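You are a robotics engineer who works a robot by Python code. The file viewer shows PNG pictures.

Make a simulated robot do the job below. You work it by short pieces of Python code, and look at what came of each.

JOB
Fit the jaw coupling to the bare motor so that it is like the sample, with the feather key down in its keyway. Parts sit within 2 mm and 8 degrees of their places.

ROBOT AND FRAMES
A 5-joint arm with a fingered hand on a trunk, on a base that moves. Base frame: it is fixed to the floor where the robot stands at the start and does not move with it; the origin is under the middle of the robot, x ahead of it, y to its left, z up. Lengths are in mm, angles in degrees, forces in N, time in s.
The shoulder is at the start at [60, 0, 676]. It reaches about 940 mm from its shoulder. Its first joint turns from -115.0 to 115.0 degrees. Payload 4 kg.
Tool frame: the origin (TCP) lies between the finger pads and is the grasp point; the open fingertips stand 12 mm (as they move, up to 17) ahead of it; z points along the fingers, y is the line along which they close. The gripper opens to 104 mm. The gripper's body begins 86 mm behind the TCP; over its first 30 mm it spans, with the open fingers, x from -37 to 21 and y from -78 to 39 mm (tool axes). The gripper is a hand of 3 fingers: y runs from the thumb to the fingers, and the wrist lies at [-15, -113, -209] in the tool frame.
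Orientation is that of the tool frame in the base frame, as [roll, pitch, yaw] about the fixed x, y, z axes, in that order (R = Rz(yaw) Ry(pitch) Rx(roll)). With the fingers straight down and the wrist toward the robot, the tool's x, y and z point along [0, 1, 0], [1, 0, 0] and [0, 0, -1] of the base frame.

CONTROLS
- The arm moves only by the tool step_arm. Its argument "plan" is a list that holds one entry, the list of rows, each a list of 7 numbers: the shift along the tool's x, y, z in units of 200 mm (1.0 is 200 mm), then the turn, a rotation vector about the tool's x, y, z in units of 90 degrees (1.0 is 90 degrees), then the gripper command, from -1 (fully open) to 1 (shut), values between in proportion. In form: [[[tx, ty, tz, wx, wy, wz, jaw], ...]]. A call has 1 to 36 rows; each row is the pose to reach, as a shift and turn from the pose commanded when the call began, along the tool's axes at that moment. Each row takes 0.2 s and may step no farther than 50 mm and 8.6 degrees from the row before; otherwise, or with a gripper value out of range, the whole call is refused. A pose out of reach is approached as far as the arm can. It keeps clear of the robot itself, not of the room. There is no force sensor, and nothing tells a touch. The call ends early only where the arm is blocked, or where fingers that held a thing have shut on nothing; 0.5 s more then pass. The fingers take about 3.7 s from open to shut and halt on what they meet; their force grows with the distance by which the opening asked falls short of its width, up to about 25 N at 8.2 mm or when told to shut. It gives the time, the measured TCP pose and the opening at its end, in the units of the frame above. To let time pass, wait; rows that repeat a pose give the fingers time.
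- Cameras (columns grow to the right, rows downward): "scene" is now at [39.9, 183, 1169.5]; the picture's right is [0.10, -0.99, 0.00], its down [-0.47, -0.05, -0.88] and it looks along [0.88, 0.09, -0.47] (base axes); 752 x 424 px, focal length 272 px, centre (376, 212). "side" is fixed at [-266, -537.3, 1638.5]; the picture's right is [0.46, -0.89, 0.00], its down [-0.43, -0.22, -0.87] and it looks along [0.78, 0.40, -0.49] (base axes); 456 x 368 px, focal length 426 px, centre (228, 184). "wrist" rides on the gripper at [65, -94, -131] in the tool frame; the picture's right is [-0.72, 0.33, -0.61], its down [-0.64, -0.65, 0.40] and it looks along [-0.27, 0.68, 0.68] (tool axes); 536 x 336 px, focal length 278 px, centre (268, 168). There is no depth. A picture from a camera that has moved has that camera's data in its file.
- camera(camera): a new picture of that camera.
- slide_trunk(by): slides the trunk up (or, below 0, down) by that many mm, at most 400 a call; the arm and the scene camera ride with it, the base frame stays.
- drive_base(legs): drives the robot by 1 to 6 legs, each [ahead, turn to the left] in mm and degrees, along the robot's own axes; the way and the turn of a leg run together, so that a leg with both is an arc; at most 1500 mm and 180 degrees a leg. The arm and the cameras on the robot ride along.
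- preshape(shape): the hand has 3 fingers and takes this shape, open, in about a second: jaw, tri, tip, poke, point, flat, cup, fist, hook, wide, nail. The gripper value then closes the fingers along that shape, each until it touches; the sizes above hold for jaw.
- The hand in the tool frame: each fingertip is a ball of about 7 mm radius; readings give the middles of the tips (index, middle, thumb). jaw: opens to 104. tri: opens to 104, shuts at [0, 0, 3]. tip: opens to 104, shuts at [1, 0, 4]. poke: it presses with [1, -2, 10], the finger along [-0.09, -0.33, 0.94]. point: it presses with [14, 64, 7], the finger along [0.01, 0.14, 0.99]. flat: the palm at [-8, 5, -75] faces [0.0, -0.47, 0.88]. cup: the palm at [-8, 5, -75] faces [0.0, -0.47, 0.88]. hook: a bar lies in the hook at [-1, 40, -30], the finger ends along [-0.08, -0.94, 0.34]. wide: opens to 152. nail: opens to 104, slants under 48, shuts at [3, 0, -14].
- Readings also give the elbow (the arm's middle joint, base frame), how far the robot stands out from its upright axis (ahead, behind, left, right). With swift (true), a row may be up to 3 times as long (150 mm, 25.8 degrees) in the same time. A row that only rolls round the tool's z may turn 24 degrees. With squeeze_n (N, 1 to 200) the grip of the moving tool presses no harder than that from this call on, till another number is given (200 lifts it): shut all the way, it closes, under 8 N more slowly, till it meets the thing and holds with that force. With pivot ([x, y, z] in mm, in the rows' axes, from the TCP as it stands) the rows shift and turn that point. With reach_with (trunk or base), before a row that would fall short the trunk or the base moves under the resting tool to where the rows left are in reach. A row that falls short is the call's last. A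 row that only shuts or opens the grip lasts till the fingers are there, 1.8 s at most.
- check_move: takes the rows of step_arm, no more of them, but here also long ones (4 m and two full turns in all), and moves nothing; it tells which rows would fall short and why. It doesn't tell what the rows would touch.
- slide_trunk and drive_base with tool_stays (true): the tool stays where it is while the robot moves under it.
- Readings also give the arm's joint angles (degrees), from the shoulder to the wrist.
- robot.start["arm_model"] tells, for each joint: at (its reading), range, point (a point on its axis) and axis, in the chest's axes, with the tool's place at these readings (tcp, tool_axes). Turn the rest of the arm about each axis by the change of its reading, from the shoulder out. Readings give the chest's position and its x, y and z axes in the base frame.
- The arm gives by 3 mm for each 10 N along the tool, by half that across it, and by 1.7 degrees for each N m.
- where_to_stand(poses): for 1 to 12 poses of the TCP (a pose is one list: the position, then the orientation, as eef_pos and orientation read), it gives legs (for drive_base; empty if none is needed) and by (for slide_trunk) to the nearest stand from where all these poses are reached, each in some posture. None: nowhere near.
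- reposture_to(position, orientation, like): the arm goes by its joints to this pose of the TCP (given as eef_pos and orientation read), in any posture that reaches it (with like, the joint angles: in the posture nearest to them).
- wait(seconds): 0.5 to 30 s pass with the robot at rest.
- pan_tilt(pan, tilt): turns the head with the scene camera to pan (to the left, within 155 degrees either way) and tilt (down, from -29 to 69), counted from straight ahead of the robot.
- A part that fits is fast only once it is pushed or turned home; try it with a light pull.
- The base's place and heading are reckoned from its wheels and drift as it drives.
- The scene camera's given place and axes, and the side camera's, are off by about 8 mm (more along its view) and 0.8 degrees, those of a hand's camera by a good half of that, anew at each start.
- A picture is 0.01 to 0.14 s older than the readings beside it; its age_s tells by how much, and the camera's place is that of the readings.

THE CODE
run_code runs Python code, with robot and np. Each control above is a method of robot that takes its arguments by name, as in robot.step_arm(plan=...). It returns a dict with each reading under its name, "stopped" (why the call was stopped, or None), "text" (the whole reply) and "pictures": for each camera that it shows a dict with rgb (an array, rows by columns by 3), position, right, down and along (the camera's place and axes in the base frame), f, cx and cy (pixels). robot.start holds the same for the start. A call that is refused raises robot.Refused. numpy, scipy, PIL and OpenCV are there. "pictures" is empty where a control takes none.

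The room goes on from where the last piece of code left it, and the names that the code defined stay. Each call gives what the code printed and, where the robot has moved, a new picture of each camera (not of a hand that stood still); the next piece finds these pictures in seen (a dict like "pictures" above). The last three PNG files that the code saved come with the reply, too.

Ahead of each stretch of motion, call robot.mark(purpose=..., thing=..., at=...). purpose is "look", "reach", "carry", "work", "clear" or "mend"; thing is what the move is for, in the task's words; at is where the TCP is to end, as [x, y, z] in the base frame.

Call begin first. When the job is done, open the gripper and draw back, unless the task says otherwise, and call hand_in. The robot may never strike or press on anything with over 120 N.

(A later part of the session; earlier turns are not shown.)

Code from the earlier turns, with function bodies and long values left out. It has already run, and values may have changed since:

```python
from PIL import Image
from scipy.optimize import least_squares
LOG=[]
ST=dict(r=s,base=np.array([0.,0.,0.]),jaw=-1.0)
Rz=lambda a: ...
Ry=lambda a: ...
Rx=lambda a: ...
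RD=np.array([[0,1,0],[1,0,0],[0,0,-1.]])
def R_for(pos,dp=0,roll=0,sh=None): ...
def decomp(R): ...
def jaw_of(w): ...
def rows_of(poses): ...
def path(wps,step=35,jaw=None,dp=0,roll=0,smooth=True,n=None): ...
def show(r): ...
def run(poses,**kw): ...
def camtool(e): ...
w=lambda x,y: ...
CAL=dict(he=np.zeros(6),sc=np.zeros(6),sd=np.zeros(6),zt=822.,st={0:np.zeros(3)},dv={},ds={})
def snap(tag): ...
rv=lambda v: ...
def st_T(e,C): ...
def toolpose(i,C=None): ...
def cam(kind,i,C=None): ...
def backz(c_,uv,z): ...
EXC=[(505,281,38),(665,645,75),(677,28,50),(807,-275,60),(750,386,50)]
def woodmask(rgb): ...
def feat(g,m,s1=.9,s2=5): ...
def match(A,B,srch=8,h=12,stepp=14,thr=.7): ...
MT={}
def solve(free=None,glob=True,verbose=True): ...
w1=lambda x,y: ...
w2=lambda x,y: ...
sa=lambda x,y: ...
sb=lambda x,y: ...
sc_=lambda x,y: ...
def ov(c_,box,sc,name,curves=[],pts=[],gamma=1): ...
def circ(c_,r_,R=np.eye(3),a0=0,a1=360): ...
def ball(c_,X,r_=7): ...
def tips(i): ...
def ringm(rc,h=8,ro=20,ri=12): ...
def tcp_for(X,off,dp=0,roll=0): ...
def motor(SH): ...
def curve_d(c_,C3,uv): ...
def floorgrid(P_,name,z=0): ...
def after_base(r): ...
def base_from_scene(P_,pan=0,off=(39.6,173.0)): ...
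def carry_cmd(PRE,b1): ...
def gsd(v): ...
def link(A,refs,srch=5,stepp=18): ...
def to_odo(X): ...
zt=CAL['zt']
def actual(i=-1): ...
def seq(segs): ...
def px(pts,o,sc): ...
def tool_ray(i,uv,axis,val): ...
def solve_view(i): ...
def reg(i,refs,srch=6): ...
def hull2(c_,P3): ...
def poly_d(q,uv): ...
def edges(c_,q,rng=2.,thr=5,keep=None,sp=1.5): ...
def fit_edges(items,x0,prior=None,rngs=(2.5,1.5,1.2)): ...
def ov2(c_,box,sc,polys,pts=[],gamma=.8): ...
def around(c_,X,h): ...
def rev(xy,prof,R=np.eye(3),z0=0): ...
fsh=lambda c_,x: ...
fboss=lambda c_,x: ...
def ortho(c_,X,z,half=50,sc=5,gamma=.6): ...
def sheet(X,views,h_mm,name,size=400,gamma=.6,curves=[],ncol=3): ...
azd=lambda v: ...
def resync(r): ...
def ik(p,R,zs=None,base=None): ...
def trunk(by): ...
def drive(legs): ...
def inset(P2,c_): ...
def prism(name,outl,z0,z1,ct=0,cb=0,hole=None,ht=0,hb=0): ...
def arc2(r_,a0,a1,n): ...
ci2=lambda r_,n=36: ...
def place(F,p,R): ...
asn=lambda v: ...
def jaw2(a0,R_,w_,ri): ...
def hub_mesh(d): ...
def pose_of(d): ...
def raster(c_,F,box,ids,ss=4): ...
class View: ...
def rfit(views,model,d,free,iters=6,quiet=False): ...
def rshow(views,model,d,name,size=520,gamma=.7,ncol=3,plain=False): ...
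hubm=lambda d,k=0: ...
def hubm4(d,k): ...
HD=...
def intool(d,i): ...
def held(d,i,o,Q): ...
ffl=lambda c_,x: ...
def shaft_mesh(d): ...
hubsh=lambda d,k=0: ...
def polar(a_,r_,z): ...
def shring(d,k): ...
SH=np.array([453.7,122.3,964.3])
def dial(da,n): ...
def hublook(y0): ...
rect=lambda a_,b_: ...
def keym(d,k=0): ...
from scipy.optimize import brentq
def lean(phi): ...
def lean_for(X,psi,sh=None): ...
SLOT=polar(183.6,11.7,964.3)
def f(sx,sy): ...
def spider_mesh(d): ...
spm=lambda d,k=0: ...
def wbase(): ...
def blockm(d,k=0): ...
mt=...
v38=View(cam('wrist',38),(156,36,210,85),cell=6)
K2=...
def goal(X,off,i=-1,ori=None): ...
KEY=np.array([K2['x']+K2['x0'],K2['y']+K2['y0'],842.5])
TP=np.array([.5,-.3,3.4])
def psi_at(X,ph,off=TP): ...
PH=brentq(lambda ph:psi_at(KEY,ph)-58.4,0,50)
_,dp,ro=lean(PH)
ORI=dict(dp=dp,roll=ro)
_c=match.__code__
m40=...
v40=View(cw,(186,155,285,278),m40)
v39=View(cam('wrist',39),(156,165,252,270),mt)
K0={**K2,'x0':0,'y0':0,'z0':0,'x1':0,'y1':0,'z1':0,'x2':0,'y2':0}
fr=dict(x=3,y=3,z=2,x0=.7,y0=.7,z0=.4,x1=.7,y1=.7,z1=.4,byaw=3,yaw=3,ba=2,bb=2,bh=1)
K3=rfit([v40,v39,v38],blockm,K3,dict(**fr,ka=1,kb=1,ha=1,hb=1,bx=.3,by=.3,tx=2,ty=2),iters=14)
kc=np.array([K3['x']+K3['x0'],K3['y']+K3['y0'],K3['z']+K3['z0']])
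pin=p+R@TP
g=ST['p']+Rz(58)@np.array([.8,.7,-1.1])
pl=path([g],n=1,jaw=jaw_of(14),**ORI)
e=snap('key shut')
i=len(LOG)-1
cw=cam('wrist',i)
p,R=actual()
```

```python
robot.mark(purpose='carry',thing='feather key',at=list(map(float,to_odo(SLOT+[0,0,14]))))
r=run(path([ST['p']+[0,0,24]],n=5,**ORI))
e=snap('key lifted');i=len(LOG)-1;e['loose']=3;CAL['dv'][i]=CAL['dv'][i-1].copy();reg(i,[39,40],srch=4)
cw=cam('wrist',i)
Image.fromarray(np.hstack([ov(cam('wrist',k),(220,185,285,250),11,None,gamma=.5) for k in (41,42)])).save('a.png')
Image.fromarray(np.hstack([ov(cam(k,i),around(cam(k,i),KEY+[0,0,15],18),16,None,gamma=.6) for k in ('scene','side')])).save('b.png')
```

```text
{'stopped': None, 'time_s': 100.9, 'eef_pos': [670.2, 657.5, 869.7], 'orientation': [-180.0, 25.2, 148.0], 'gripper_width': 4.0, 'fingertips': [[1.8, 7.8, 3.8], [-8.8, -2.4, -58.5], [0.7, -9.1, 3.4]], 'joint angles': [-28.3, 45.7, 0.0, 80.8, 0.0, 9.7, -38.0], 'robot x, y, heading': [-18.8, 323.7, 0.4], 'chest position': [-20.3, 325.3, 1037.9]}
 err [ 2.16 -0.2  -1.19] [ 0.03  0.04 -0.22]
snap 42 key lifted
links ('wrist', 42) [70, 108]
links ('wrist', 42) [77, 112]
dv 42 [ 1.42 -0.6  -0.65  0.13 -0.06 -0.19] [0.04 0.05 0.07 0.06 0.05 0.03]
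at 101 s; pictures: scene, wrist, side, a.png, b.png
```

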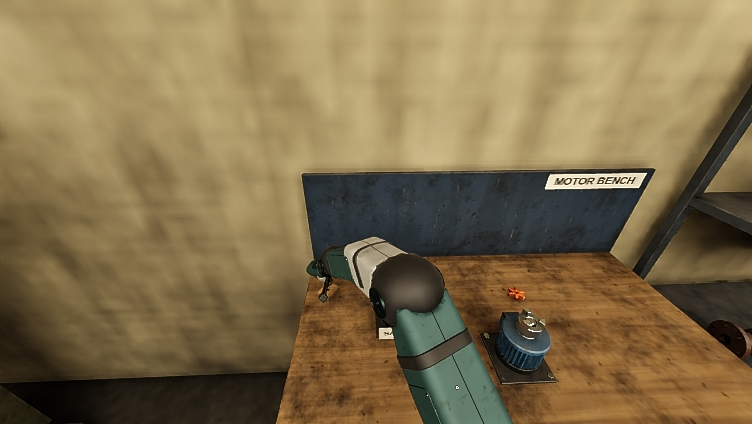

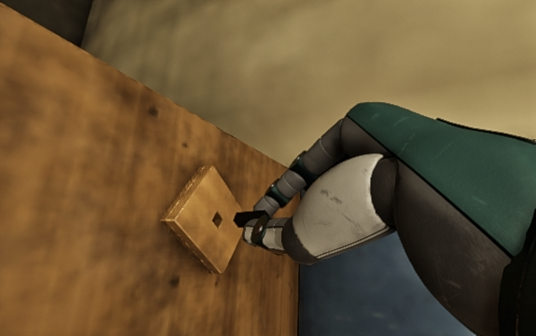

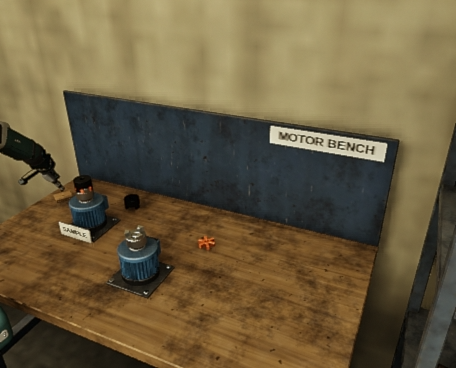

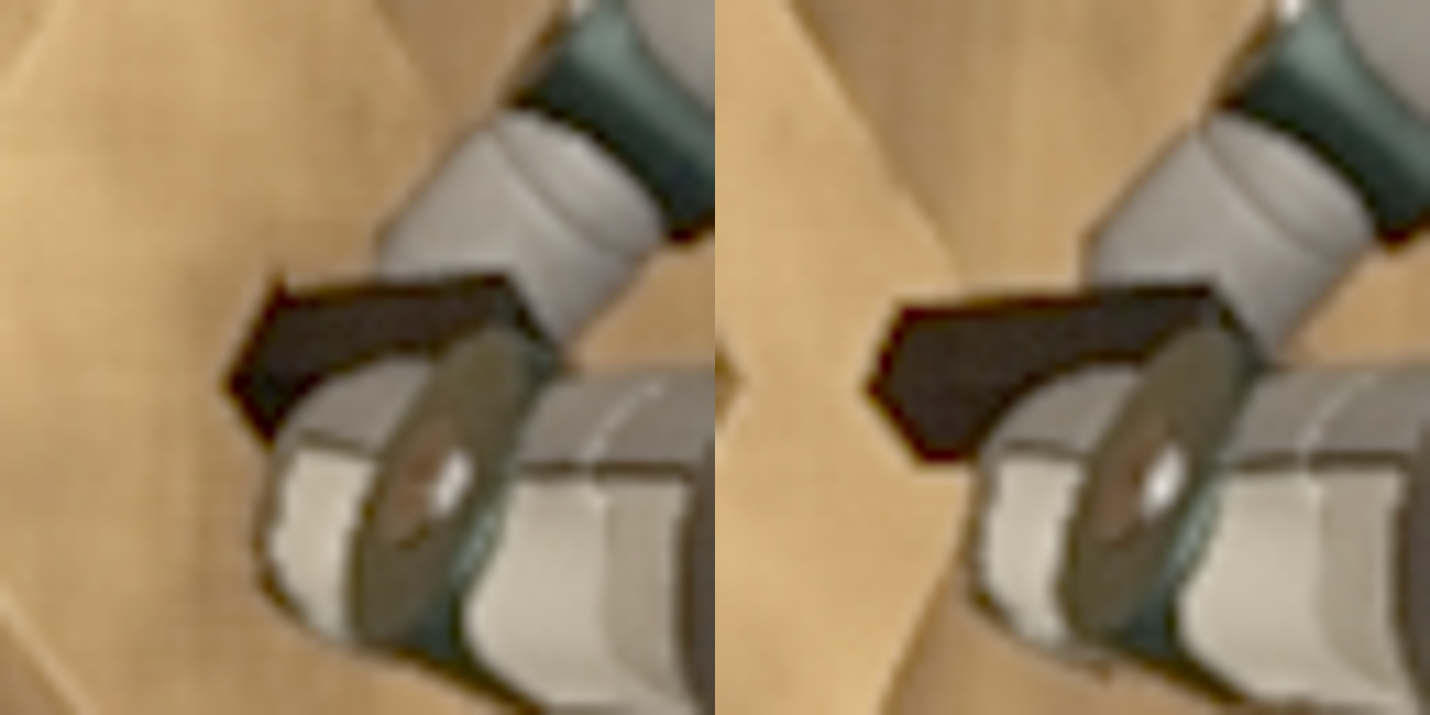

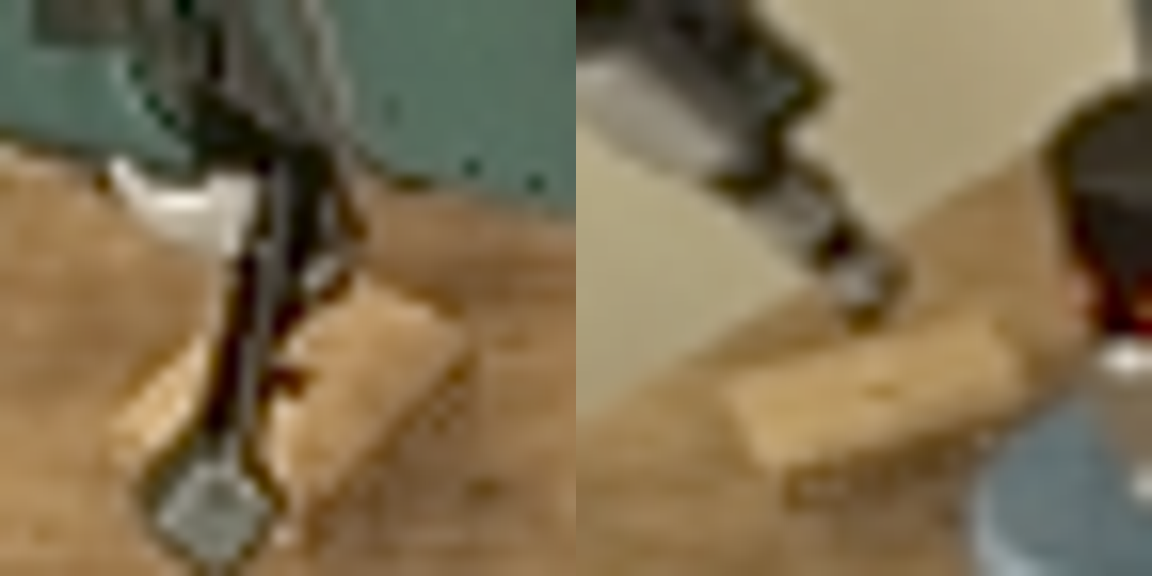

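```python
mk=[px([(962,480),(985,420),(1030,372),(1090,348),(1145,345),(1190,312),(1235,318),(1255,280),(1300,230),(1430,230),(1430,715),(962,715)],(220-65,185),11),
    px([(1070,268),(1075,225),(1190,105),(1260,0),(1430,0),(1430,240),(1290,250),(1230,262)],(220-65,185),11)]
KT=R_T=None
def keyh(d,k=0):
    """key in the hand: frame along/left/up at the pinch of view d['views'][k]"""
    p,R=toolpose(d['views'][k]);F=R@KF;return place(prism('key',rect(d['ka'],d['kb']),-d['kl']+4.5,4.5,d['kc'],d['kc']),p+R@TP+F@[d['a'],d['l'],d['u']],F@rv([d['tx'],d['ty'],0])@Rz(d['yaw']))
KF=(Rx(-PH)@RD).T
def keytip(d):
    M=KF@rv([d['tx'],d['ty'],0])@Rz(d['yaw']);return TP+KF@[d['a'],d['l'],d['u']]+M@[0,0,-d['kl']+4.5],M
KH=dict(views=[42],a=.8,l=-.8,u=-.2,tx=0,ty=4.,yaw=0,ka=6.9,kb=7.65,kl=21.,kc=.95)
v42=View(cam('wrist',42),(228,202,276,234),mk,cell=12,ss=6)
for kl in (20,21,22,23):
    d=rfit([v42],keyh,{**KH,'kl':kl},dict(a=1.5,l=.5,u=1,tx=6,ty=8,yaw=8),iters=20);print(kl,KF.T@(keytip(d)[0]-TP))
KH=rfit([v42],keyh,KH,dict(a=1.5,l=.5,u=1,tx=2,ty=8,yaw=8,kl=2),iters=20);print(KF.T@(keytip(KH)[0]-TP))
rshow([v42],keyh,KH,'a.png',size=720,plain=True,gamma=.45)
```

```text
it 19 [6.166] last 0.57 a=1.13(0.31) l=-0.15(0.33) u=-1.34(0.35) tx=8.28(1.29) ty=12.23(1.22) yaw=7.42(1.57)
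20 [ -2.14   2.07 -16.33]
it 19 [5.792] last 0.19 a=1.38(0.24) l=-0.42(0.26) u=-0.94(0.29) tx=5.68(0.75) ty=9.67(0.75) yaw=5.43(1.43)
21 [ -1.39   1.2  -17.12]
it 19 [5.512] last 0.22 a=1.61(0.30) l=-0.54(0.33) u=-0.24(0.32) tx=4.50(0.86) ty=8.93(0.83) yaw=4.60(1.39)
22 [ -1.1    0.83 -17.47]
it 19 [5.352] last 0.25 a=1.93(0.34) l=-0.88(0.37) u=-0.16(0.36) tx=2.19(0.88) ty=6.80(0.88) yaw=3.84(1.74)
23 [ -0.26  -0.18 -18.52]
it 19 [5.297] last 0.11 a=1.75(0.36) l=-0.70(0.38) u=0.19(0.37) tx=0.51(1.07) ty=5.11(1.06) yaw=3.38(1.56) kl=23.57(0.36)
[  0.05  -0.53 -18.81]
at 101 s; pictures: a.png
```

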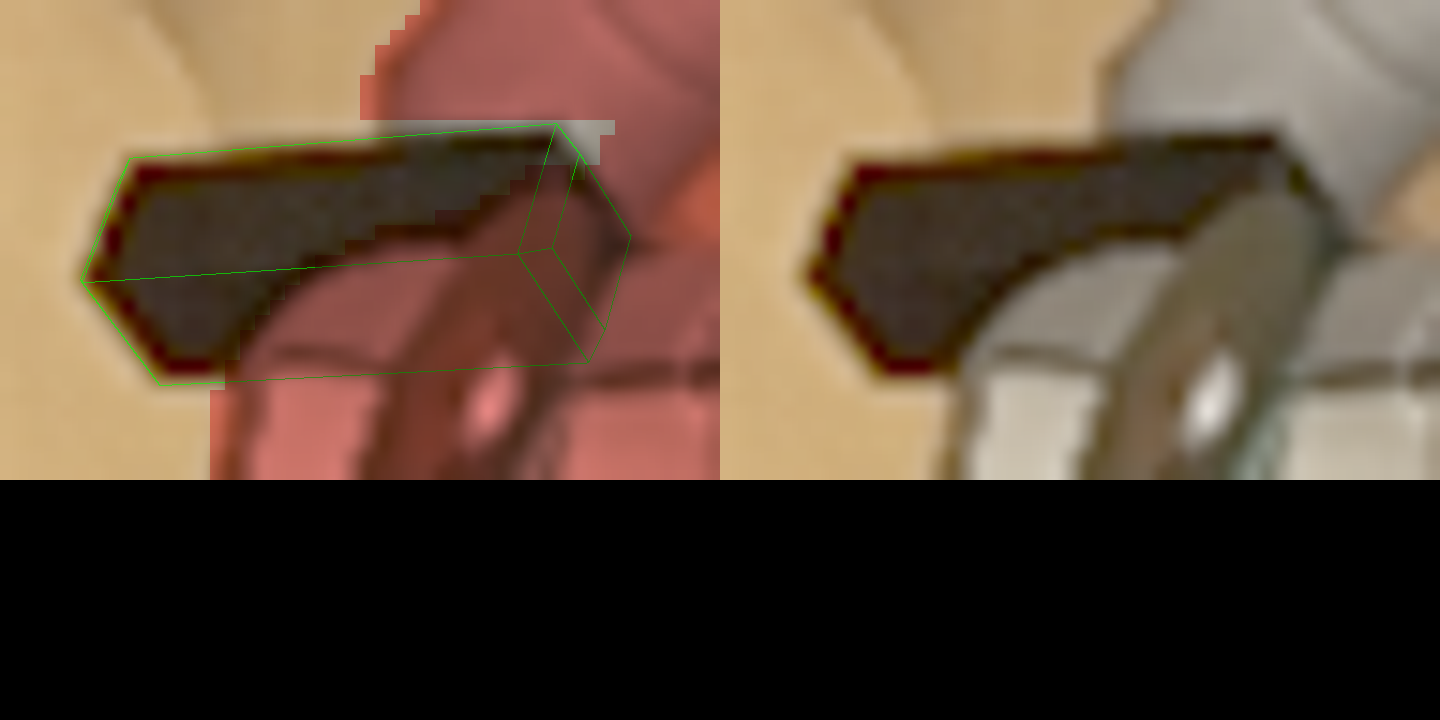

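```python
KH=rfit([v42],keyh,{**KH,'kl':23.8},dict(a=1.,l=.5,u=1,tx=2,ty=8,yaw=8),iters=12);KO,KM=keytip(KH);print(KF.T@(KO-TP))
def upright(X,off,M,i=-1,ori0=None):
    def rs(x): goal(X,off,i,tuple(x));return np.degrees((goal.R@M)[:2,2])
    x=least_squares(rs,ori0 or decomp(ST['R'])[1:],diff_step=None).x;g=goal(X,off,i,tuple(x))
    print('ori',x,'part yaw',azd((goal.R@M)[:,0]),'pinch',azd(goal.R[:,1]));return g,dict(dp=x[0],roll=x[1])
g,ORI=upright(SLOT+[0,0,7],KO,KM);print(g,ik(g,R_for(g,**ORI)))
pl=path([to_odo([650,612,1050]),to_odo([520,290,1055]),g+[0,0,28],g],n=19,**ORI)
t=robot.check_move(plan=[rows_of(pl)])['text'];print(t)
print([np.round(x[0]).tolist() for x in pl])
```

```text
it 11 [5.292] last 0.15 a=1.84(0.33) l=-0.79(0.35) u=0.25(0.32) tx=0.26(0.75) ty=4.86(0.74) yaw=3.30(1.44)
[  0.2   -0.71 -18.98]
ori [-11.15 -35.36] part yaw 4.932813721619365 pinch 1.6483863394818237
[431.54 123.12 994.14] [ 26.53  -7.1    0.   137.24   0.     1.71 -35.36]
every row is in reach
fingertips at the last pose, as now bent (base frame): [[441.0, 122.0, 990.0], [425.0, 140.0, 1050.0], [424.0, 121.0, 990.0]]
[[665.0, 651.0, 896.0], [662.0, 644.0, 922.0], [659.0, 637.0, 949.0], [655.0, 628.0, 980.0], [651.0, 619.0, 1014.0], [642.0, 599.0, 1044.0], [626.0, 561.0, 1051.0], [609.0, 520.0, 1051.0], [592.0, 477.0, 1052.0], [573.0, 433.0, 1053.0], [555.0, 389.0, 1053.0], [538.0, 346.0, 1054.0], [520.0, 305.0, 1054.0], [503.0, 267.0, 1050.0], [486.0, 233.0, 1044.0], [471.0, 202.0, 1038.0], [457.0, 174.0, 1032.0], [444.0, 148.0, 1027.0], [433.0, 126.0, 1019.0], [432.0, 123.0, 994.0]]
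at 101 s; pictures: scene, wrist, side
```

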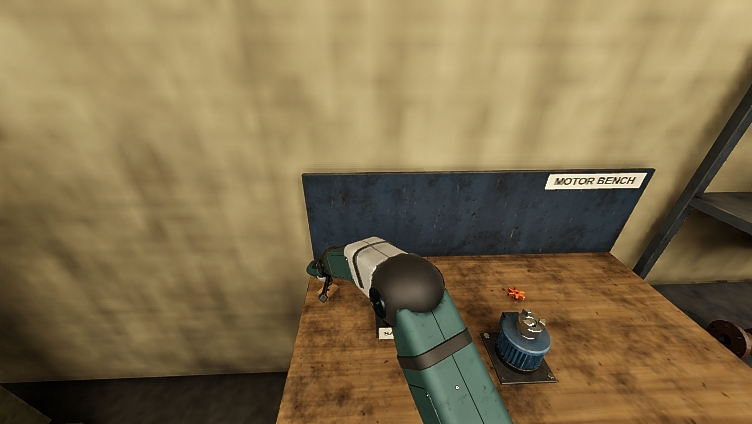

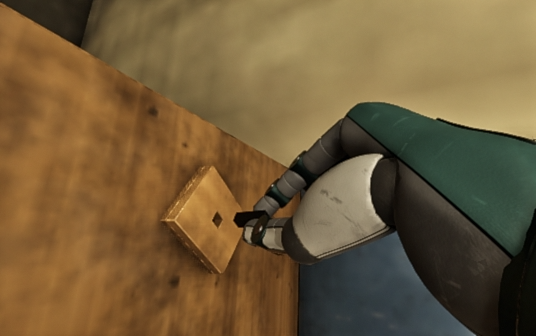

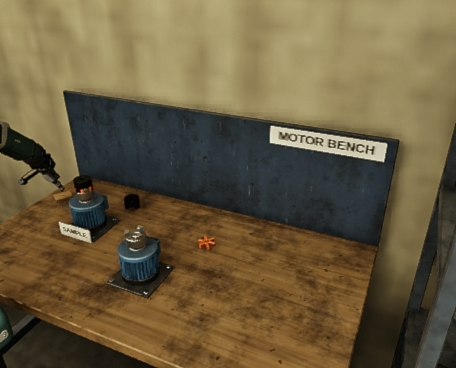

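```python
g=g+[0,0,8]
pl=path([to_odo([650,612,1048]),to_odo([520,290,1050]),g+[3,6,20],g],n=23,**ORI)
r=run(pl)
e=snap('key over slot');i=len(LOG)-1;e['loose']=4;CAL['dv'][i]=CAL['dv'][i-1].copy();reg(i,[20,21,6,30,37,17,('scene',22)],srch=8)
cw=cam('wrist',i)
_=ov(cw,(170,165,290,275),9,'a.png',[circ(SH,28.3)],[SLOT],gamma=.6)
Image.fromarray(np.hstack([ov(cam(k,i),around(cam(k,i),SLOT+[0,0,15],20),15,None,gamma=.6) for k in ('scene','side')])).save('b.png')
```

```text
{'stopped': None, 'time_s': 105.9, 'eef_pos': [433.9, 124.1, 1000.7], 'orientation': [174.8, 25.2, 89.1], 'gripper_width': 4.1, 'fingertips': [[1.8, 7.8, 3.8], [-8.8, -2.4, -58.5], [1.5, -9.7, 3.6]], 'joint angles': [26.5, -7.7, 0.0, 136.3, 0.0, 3.6, -35.1], 'robot x, y, heading': [-18.8, 323.7, 0.4], 'chest position': [-20.5, 325.1, 1037.9]}
 err [ 2.36  0.98 -1.44] [ 0.34  0.11 -0.09]
snap 43 key over slot
links ('wrist', 43) [32, 76, 26, 27, 36, 34, 31]
links ('wrist', 43) [31, 77, 27, 25, 32, 39, 35]
dv 43 [ 2.58  0.81 -1.15  0.33 -0.08 -0.1 ] [0.1  0.09 0.11 0.01 0.02 0.02]
at 106 s; pictures: scene, wrist, side, a.png, b.png
```

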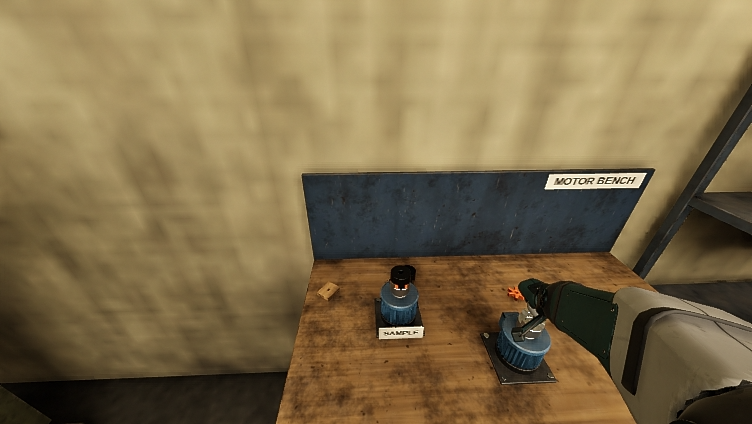

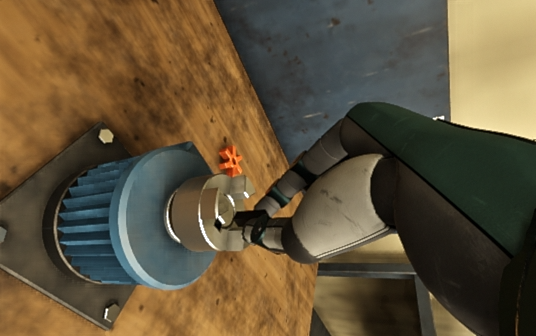

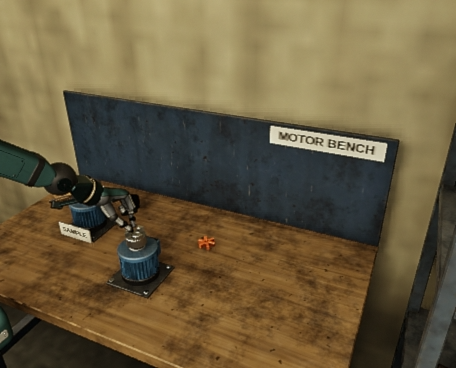

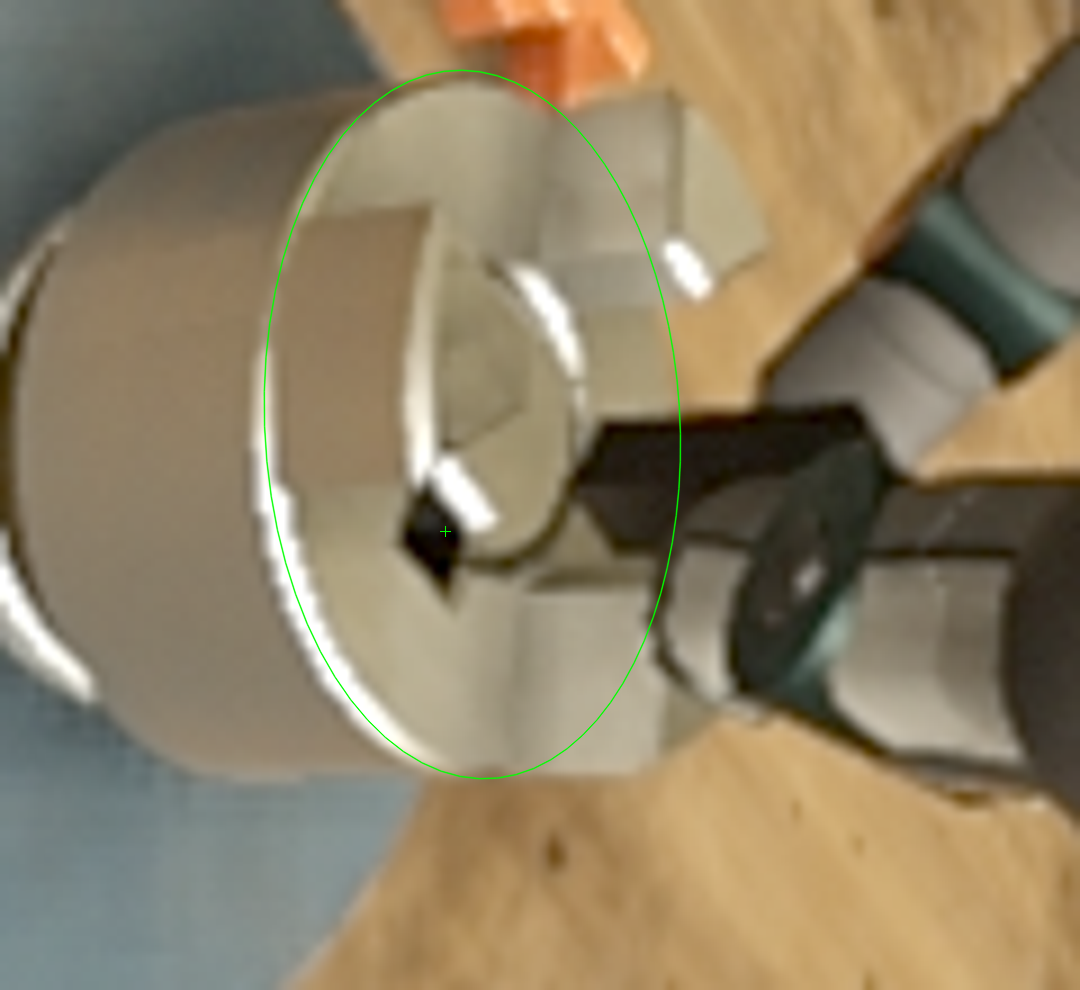

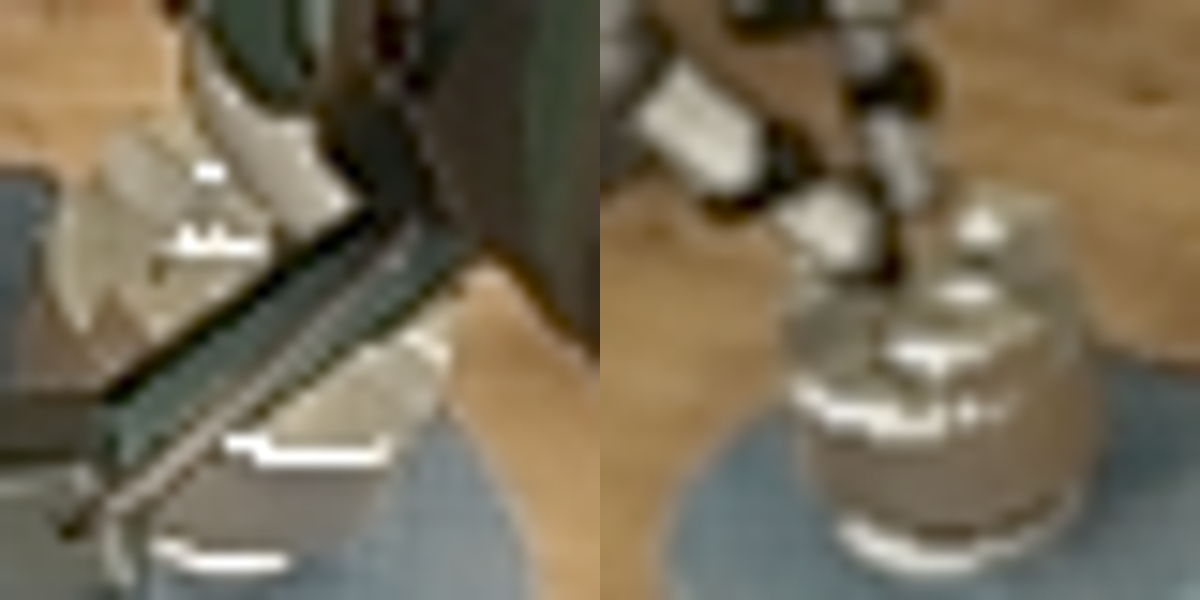

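```python
HB={**HD,'x':SH[0],'y':SH[1]-.1,'z':939.45,'yaw':183.3,'tx':0,'ty':0}
def asm(d): 
    o=np.array([d['ox'],d['oy'],d['oz']]);return place(hubsh({**HB,'yaw':d['hyaw']}),o,np.eye(3))
both=lambda d,k=0:asm(d)+keyh(d,k)
mk2=mk+[px([(640,560),(640,660),(700,720),(860,770),(1080,830),(1080,560)],(170,165),9)]
def keylook(i,d,freek=dict(a=.5,l=.2,u=.5,tx=.7,ty=4,yaw=3)):
    cw=cam('wrist',i);vh=View(cw,around(cw,SH-[0,0,3],50),mk2);vk=View(cw,(228,202,276,234),mk,cell=12,ss=6)
    d=rfit([vh],both,{**d,'views':[i]},dict(ox=.5,oy=.5,oz=.3,hyaw=3),iters=6)
    d=rfit([vk],both,d,freek,iters=10)
    o,M=keytip(d);p,R=toolpose(i);slot=SLOT+[d['ox'],d['oy'],d['oz']]
    print('tip in pinch frame',KF.T@(o-TP),'tip - slot',p+R@o-slot,'tilt',np.degrees((R@M)[:2,2]),'yaw',azd((R@M)[:,0]))
    rshow([View(cw,(208,190,278,252))],both,d,'a.png',size=770,plain=True,gamma=.55)
    return d,o,M,slot
D43,o,M,slot=keylook(43,{**KH,'ox':0,'oy':0,'oz':0,'hyaw':183.3})
```

```text
it 2 [7.227] last 0.04 ox=0.02(0.06) oy=-0.03(0.06) oz=-0.02(0.07) hyaw=183.70(0.17)
it 9 [6.387] last 0.2 a=2.34(0.18) l=-0.65(0.16) u=-0.10(0.19) tx=-0.09(0.50) ty=4.42(0.57) yaw=0.42(1.47)
tip in pinch frame [  0.85  -0.68 -19.34] tip - slot [ 1.81  1.58 14.21] tilt [-0.47  0.13] yaw 2.13653801179375
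at 106 s; pictures: a.png
```

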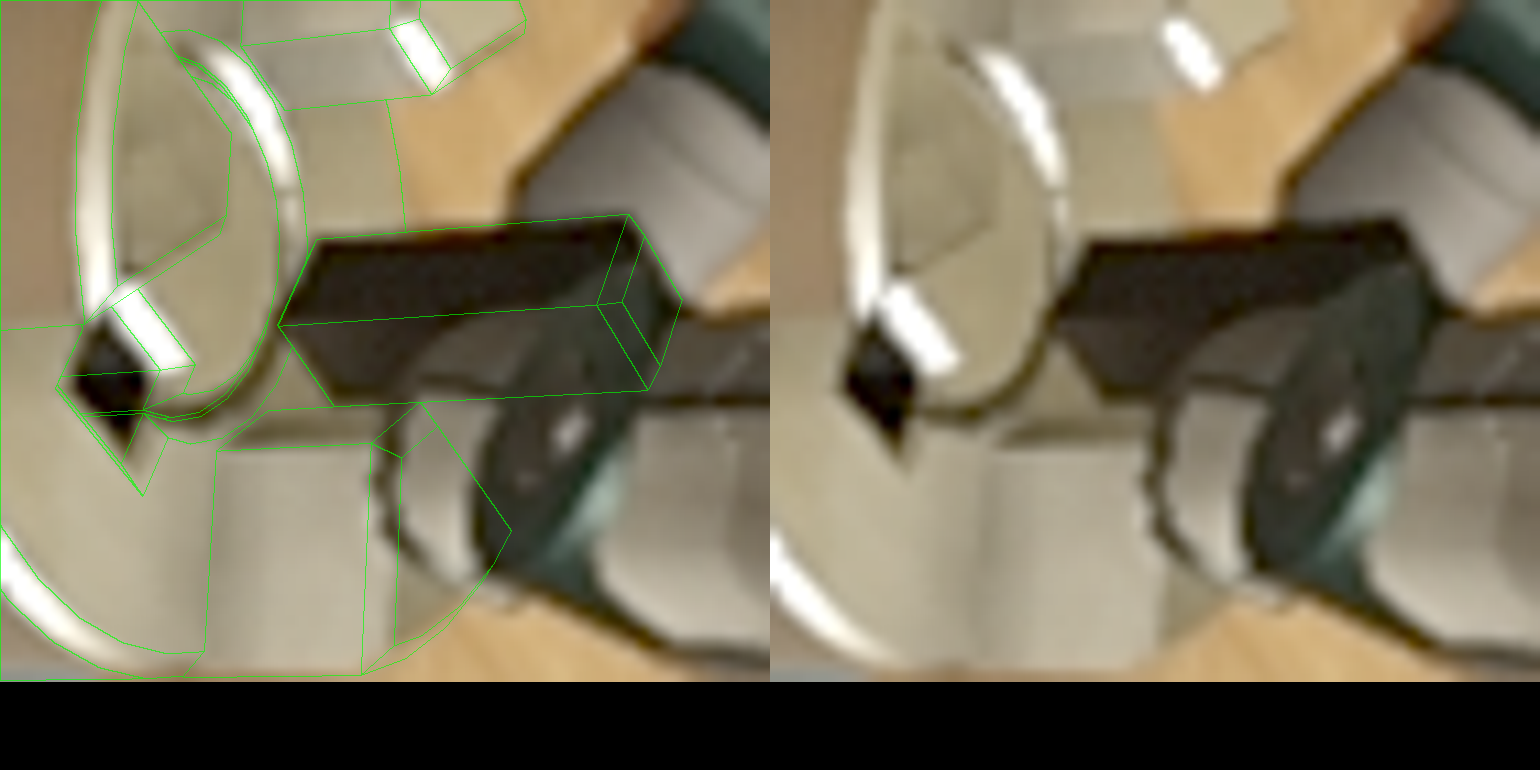

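```python
KO=TP+KF@[.6,-.55,-19.2]
g=goal(SLOT+[0,0,1.8],KO)
r=run(path([g+[0,0,6],g],n=4,**ORI))
def keysnap(d):
    e=snap('key');i=len(LOG)-1;e['loose']=4;CAL['dv'][i]=CAL['dv'][i-1].copy();reg(i,[43,20,21,37],srch=4);return keylook(i,d)
D44,o,M,slot=keysnap({**D43,'a':2.1,'l':-.55})
```

```text
{'stopped': None, 'time_s': 107.2, 'eef_pos': [431.0, 121.2, 989.0], 'orientation': [174.7, 25.5, 88.9], 'gripper_width': 4.1, 'fingertips': [[1.8, 7.8, 3.8], [-8.8, -2.4, -58.5], [1.5, -9.7, 3.6]], 'joint angles': [26.8, -6.5, 0.0, 137.7, 0.0, 0.7, -35.2], 'robot x, y, heading': [-18.8, 323.7, 0.4], 'chest position': [-20.4, 325.1, 1037.9]}
 err [ 1.03 -0.28 -0.63] [0.04 0.02 0.04]
snap 44 key
links ('wrist', 44) [67, 27, 0, 34]
links ('wrist', 44) [75, 29, 81, 33]
dv 44 [ 1.92  0.44 -1.02  0.06 -0.29 -0.06] [0.09 0.08 0.1  0.01 0.02 0.01]
it 5 [7.338] last 0.09 ox=0.03(0.06) oy=0.01(0.06) oz=-0.04(0.06) hyaw=183.28(0.17)
it 9 [6.537] last 0.27 a=2.28(0.19) l=-0.46(0.17) u=-0.01(0.18) tx=-0.27(0.49) ty=4.76(0.60) yaw=-2.61(1.42)
tip in pinch frame [  0.68  -0.55 -19.25] tip - slot [-0.52 -0.49  1.96] tilt [-0.35  0.59] yaw -1.1486225931914684
at 107 s; pictures: scene, wrist, side, a.png
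```

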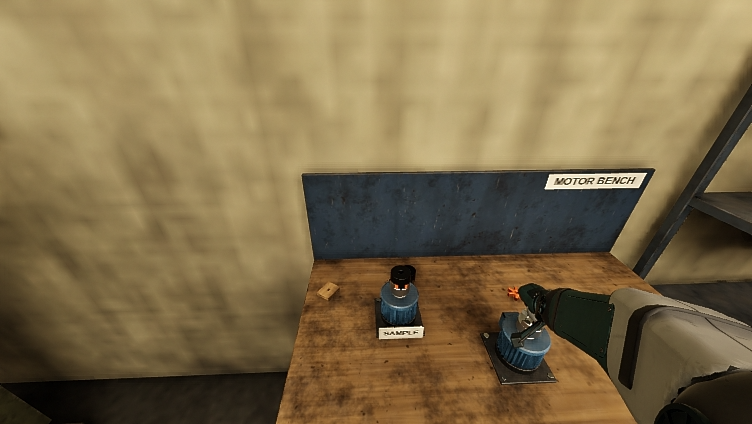

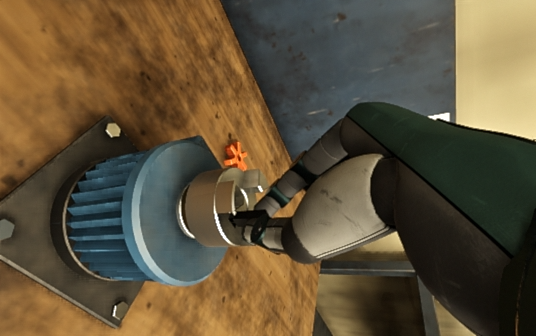

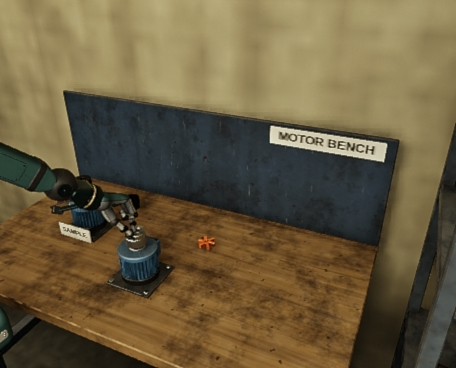

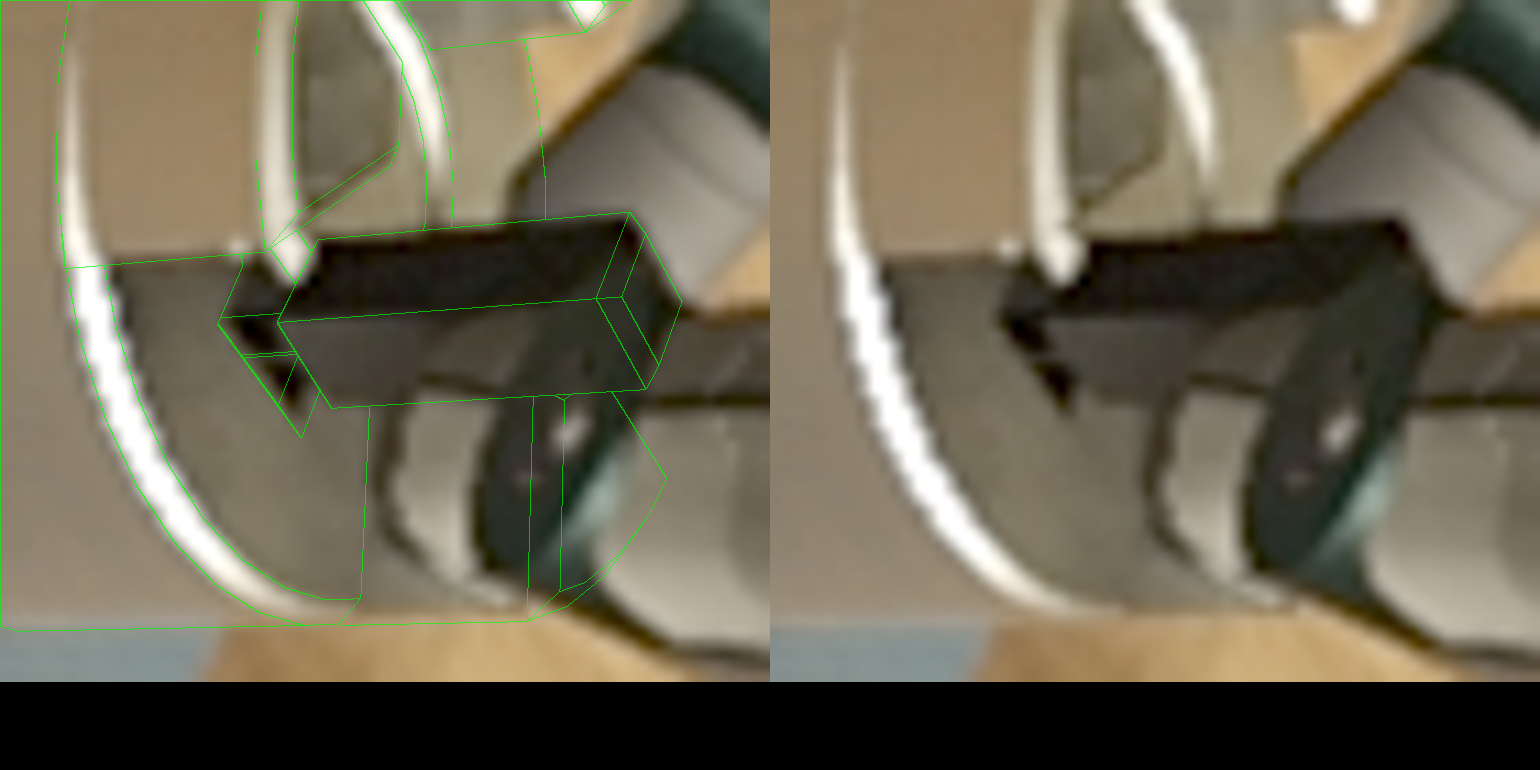

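```python
g=ST['p']+[.5,.45,-8.5]
r=run(path([g+[0,0,7.5],g],n=6,**ORI))
D45,o,M,slot=keysnap(D44)
```

```text
{'stopped': None, 'time_s': 108.5, 'eef_pos': [431.0, 121.4, 979.9], 'orientation': [174.6, 25.4, 88.8], 'gripper_width': 4.8, 'fingertips': [[1.8, 7.8, 3.8], [-8.8, -2.4, -58.5], [1.5, -9.7, 3.6]], 'joint angles': [26.8, -5.5, 0.0, 138.2, 0.0, -0.9, -35.2], 'robot x, y, heading': [-18.8, 323.7, 0.4], 'chest position': [-20.2, 325.0, 1037.9]}
 err [ 0.53 -0.53 -1.23] [ 0.13 -0.07 -0.1 ]
snap 45 key
links ('wrist', 45) [66, 28, 74, 34]
links ('wrist', 45) [76, 29, 78, 32]
dv 45 [ 1.9  -0.09 -0.88  0.09 -0.26 -0.13] [0.08 0.08 0.1  0.01 0.02 0.01]
it 5 [7.984] last 0.1 ox=0.28(0.07) oy=-0.19(0.07) oz=-0.27(0.06) hyaw=183.28(0.12)
it 4 [6.568] last 0.05 a=2.50(0.27) l=-0.41(0.19) u=-0.17(0.30) tx=-0.31(0.69) ty=5.60(1.96) yaw=-2.01(2.80)
tip in pinch frame [  0.62  -0.51 -19.38] tip - slot [-0.35 -0.32 -6.32] tilt [0.52 0.62] yaw -0.5369143070514797
at 109 s; pictures: scene, wrist, side, a.png
```

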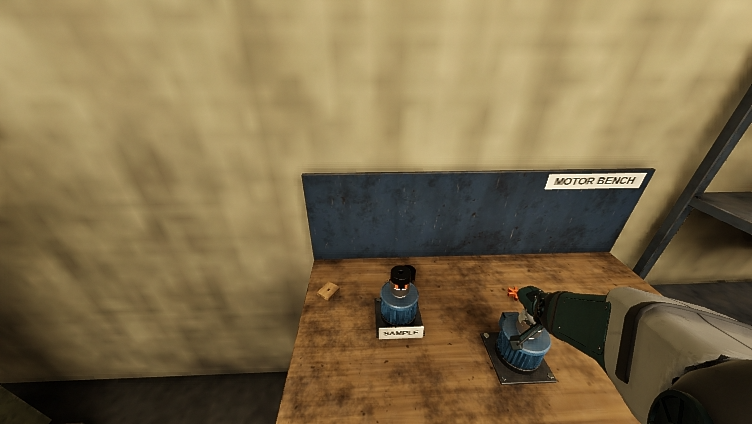

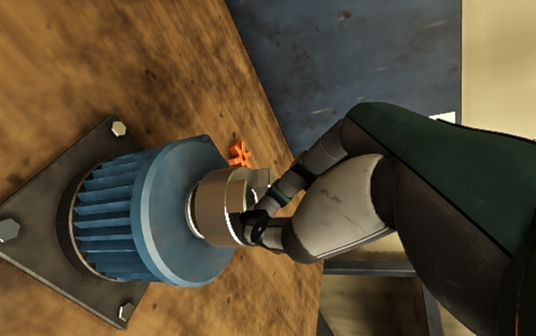

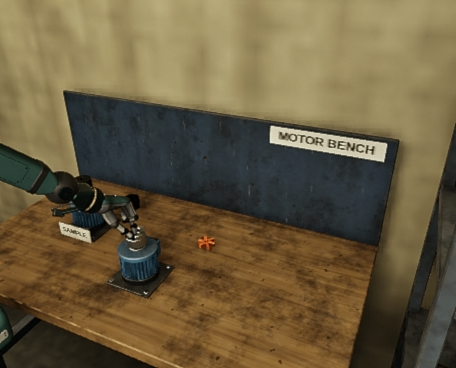

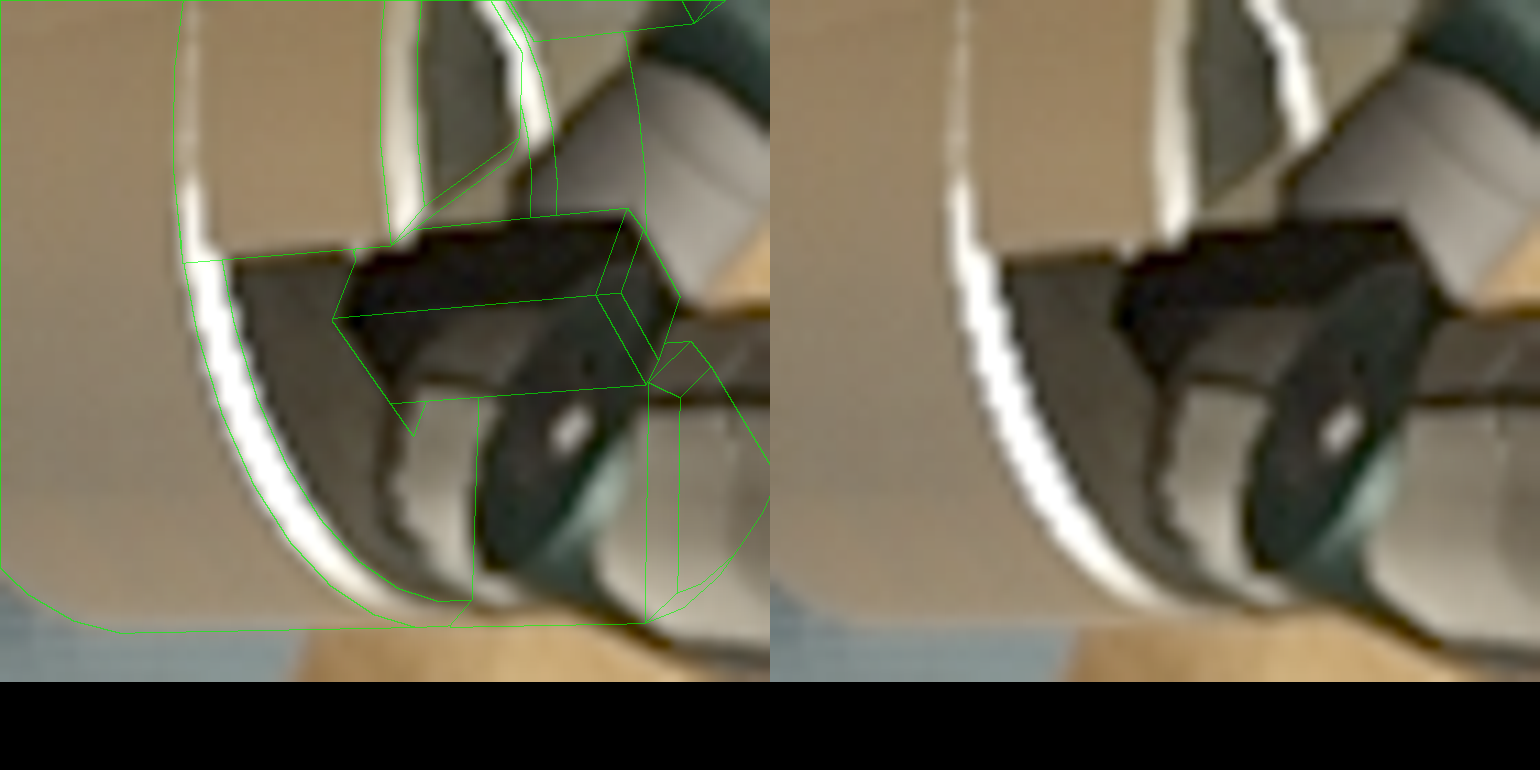

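```python
g=ST['p']+[.1,.1,-2.8]
r=run(path([g],n=2,**ORI))
robot.mark(purpose='clear',thing='feather key',at=list(map(float,g+[0,0,30])))
r=run([(g,ST['R'],jaw_of(15))]*2+path([g+[0,0,30]],n=4,jaw=jaw_of(15),**ORI))
e=snap('key released');i=len(LOG)-1;e['loose']=4;CAL['dv'][i]=CAL['dv'][i-1].copy();reg(i,[43,20,21,37],srch=4)
cw=cam('wrist',i)
Image.fromarray(np.hstack([ov(cam('wrist',k),around(cam('wrist',k),SLOT,30),12,None,gamma=.5) for k in (43,i)])).save('a.png')
```

```text
{'stopped': None, 'time_s': 109.1, 'eef_pos': [432.3, 121.5, 979.2], 'orientation': [174.6, 25.5, 88.7], 'gripper_width': 4.9, 'fingertips': [[1.8, 7.8, 3.8], [-8.8, -2.4, -58.5], [-0.1, -8.7, 2.0]], 'joint angles': [26.8, -5.2, 0.0, 138.4, 0.0, -1.4, -35.2], 'robot x, y, heading': [-18.8, 323.7, 0.4], 'chest position': [-20.4, 325.1, 1037.9]}
 err [ 1.73 -0.53  0.87] [ 0.03 -0.07 -0.22]
{'stopped': None, 'time_s': 111.4, 'eef_pos': [430.9, 122.4, 1008.5], 'orientation': [174.6, 25.4, 88.7], 'gripper_width': 11.8, 'fingertips': [[1.0, 14.3, 4.8], [-9.2, -4.4, -47.7], [-0.1, -16.4, 2.9]], 'joint angles': [26.7, -8.6, 0.0, 136.1, 0.0, 4.4, -35.2], 'robot x, y, heading': [-18.8, 323.7, 0.4], 'chest position': [-20.4, 325.1, 1037.9]}
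 err [0.33 0.37 0.17] [ 0.13 -0.07 -0.22]
snap 46 key released
links ('wrist', 46) [80, 28, 77, 34]
links ('wrist', 46) [77, 28, 77, 32]
dv 46 [ 1.58  0.43 -1.05  0.09 -0.31 -0.12] [0.1  0.09 0.11 0.02 0.02 0.01]
at 111 s; pictures: scene, wrist, side, a.png
```

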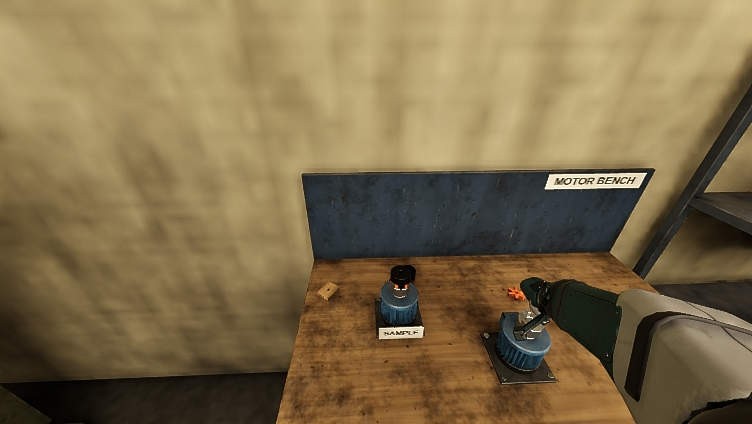

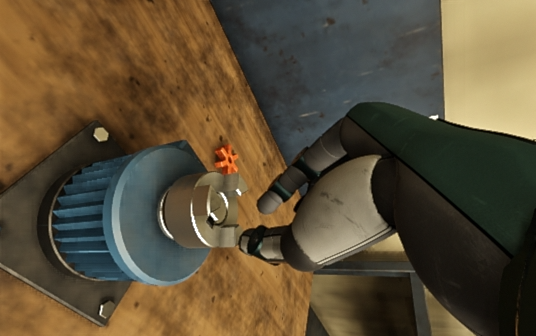

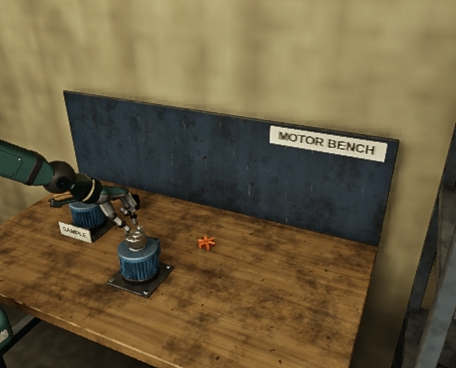

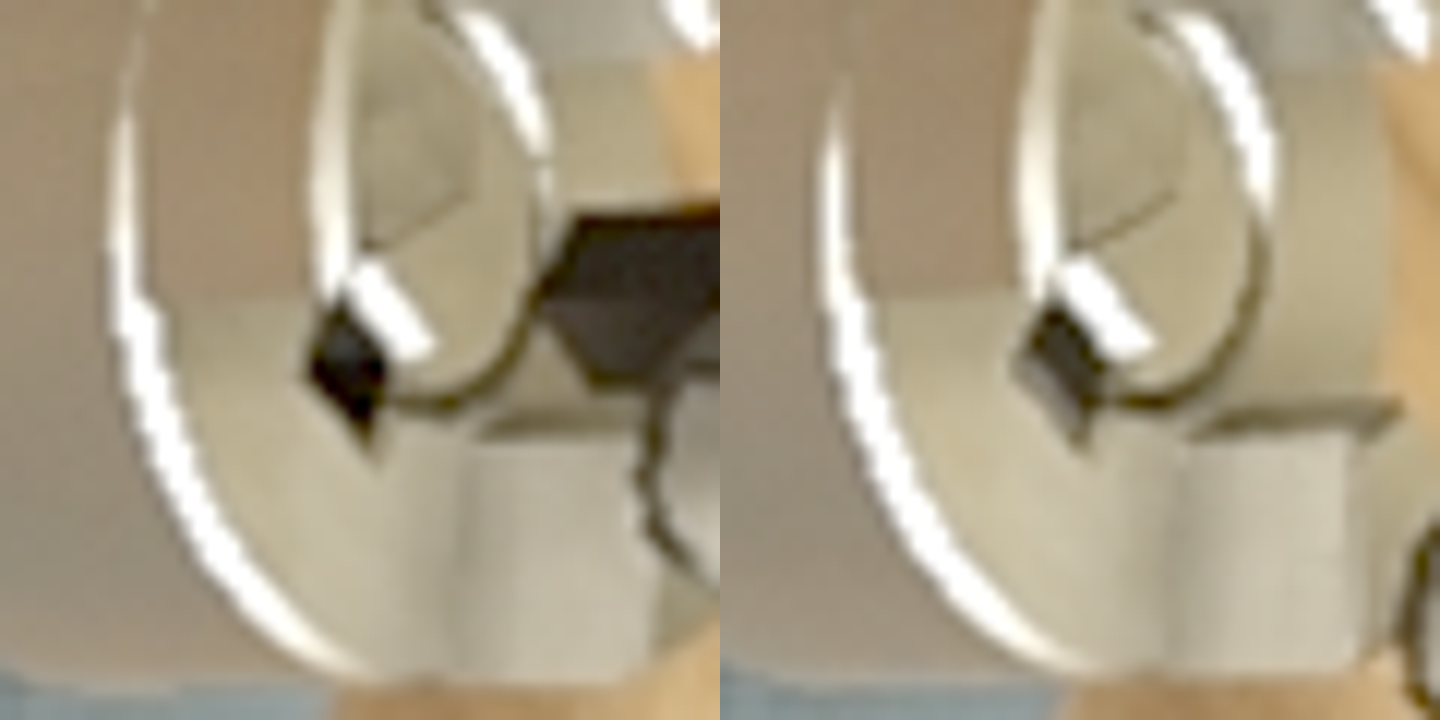

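```python
def keyin(d,k=0): return asm(d)+keym(dict(x=SLOT[0]+d['ox'],y=SLOT[1]+d['oy'],z=d['kz']+d['oz'],yaw=3.5,ka=6.9,kb=7.65,kl=24,kc=.95))
cw=cam('wrist',46)
d=rfit([View(cw,around(cw,SH-[0,0,3],45),[[(237,222),(300,222),(300,270),(237,270)]])],keyin,dict(ox=0,oy=0,oz=0,hyaw=183.3,kz=964.),dict(ox=.5,oy=.5,oz=.3,hyaw=3,kz=3),iters=10)
rshow([View(cw,around(cw,SLOT,16))],keyin,d,'b.png',size=520,plain=True,gamma=.5)
TPe=np.array([.2,1.2,4.2]);SP=np.array([668.1,30.1,zt+8.8])
PH=brentq(lambda ph:psi_at(SP,ph)+21.6,-20,30);_,dp,ro=lean(PH);ORI=dict(dp=dp,roll=ro);print(PH)
g=goal(SP,TPe,ori=(dp,ro))
robot.mark(purpose='reach',thing='orange spider',at=list(map(float,g)))
pl=path([to_odo([570,70,1005]),g+[-4,2,42]],n=10,jaw=jaw_of(72),**ORI);print(robot.check_move(plan=[rows_of(pl)])['text'])
r=run(pl)
e=snap('over spider');i=len(LOG)-1;e['loose']=4;CAL['dv'][i]=CAL['dv'][i-1].copy();reg(i,[43,46,20,21,37],srch=6)
cw=cam('wrist',i);bx=around(cw,SP,55);print(bx);_=ov(cw,bx,9,'a.png',gamma=.8)
```

```text
it 6 [6.764] last 0.04 ox=0.17(0.05) oy=-0.11(0.05) oz=-0.26(0.06) hyaw=183.42(0.20) kz=963.87(0.09)
3.6013524770437115
every row is in reach
fingertips at the last pose, as now bent (base frame): [[667.0, 25.0, 871.0], [648.0, 25.0, 923.0], [639.0, 35.0, 872.0]]
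{'stopped': None, 'time_s': 113.8, 'eef_pos': [654.2, 30.2, 873.3], 'orientation': [-179.8, 3.5, 68.2], 'gripper_width': 73.2, 'fingertips': [[-0.8, 42.9, 4.6], [-9.2, -4.4, -47.7], [-0.3, -43.5, 3.4]], 'joint angles': [26.9, 43.0, 0.0, 82.6, 0.0, 17.5, -5.8], 'robot x, y, heading': [-18.8, 323.7, 0.4], 'chest position': [-20.5, 325.0, 1037.9]}
 err [ 0.69  0.47 -2.59] [0.17 0.15 0.06]
snap 47 over spider
links ('wrist', 47) [7, 8, 5, 11, 6]
links ('wrist', 47) [7, 7, 7, 12, 7]
dv 47 [ 2.24  1.18 -1.5   0.05 -0.12 -0.13] [0.26 0.15 0.28 0.07 0.16 0.05]
(np.int64(173), np.int64(174), np.int64(283), np.int64(284))
at 114 s; pictures: scene, wrist, side, b.png, a.png
```

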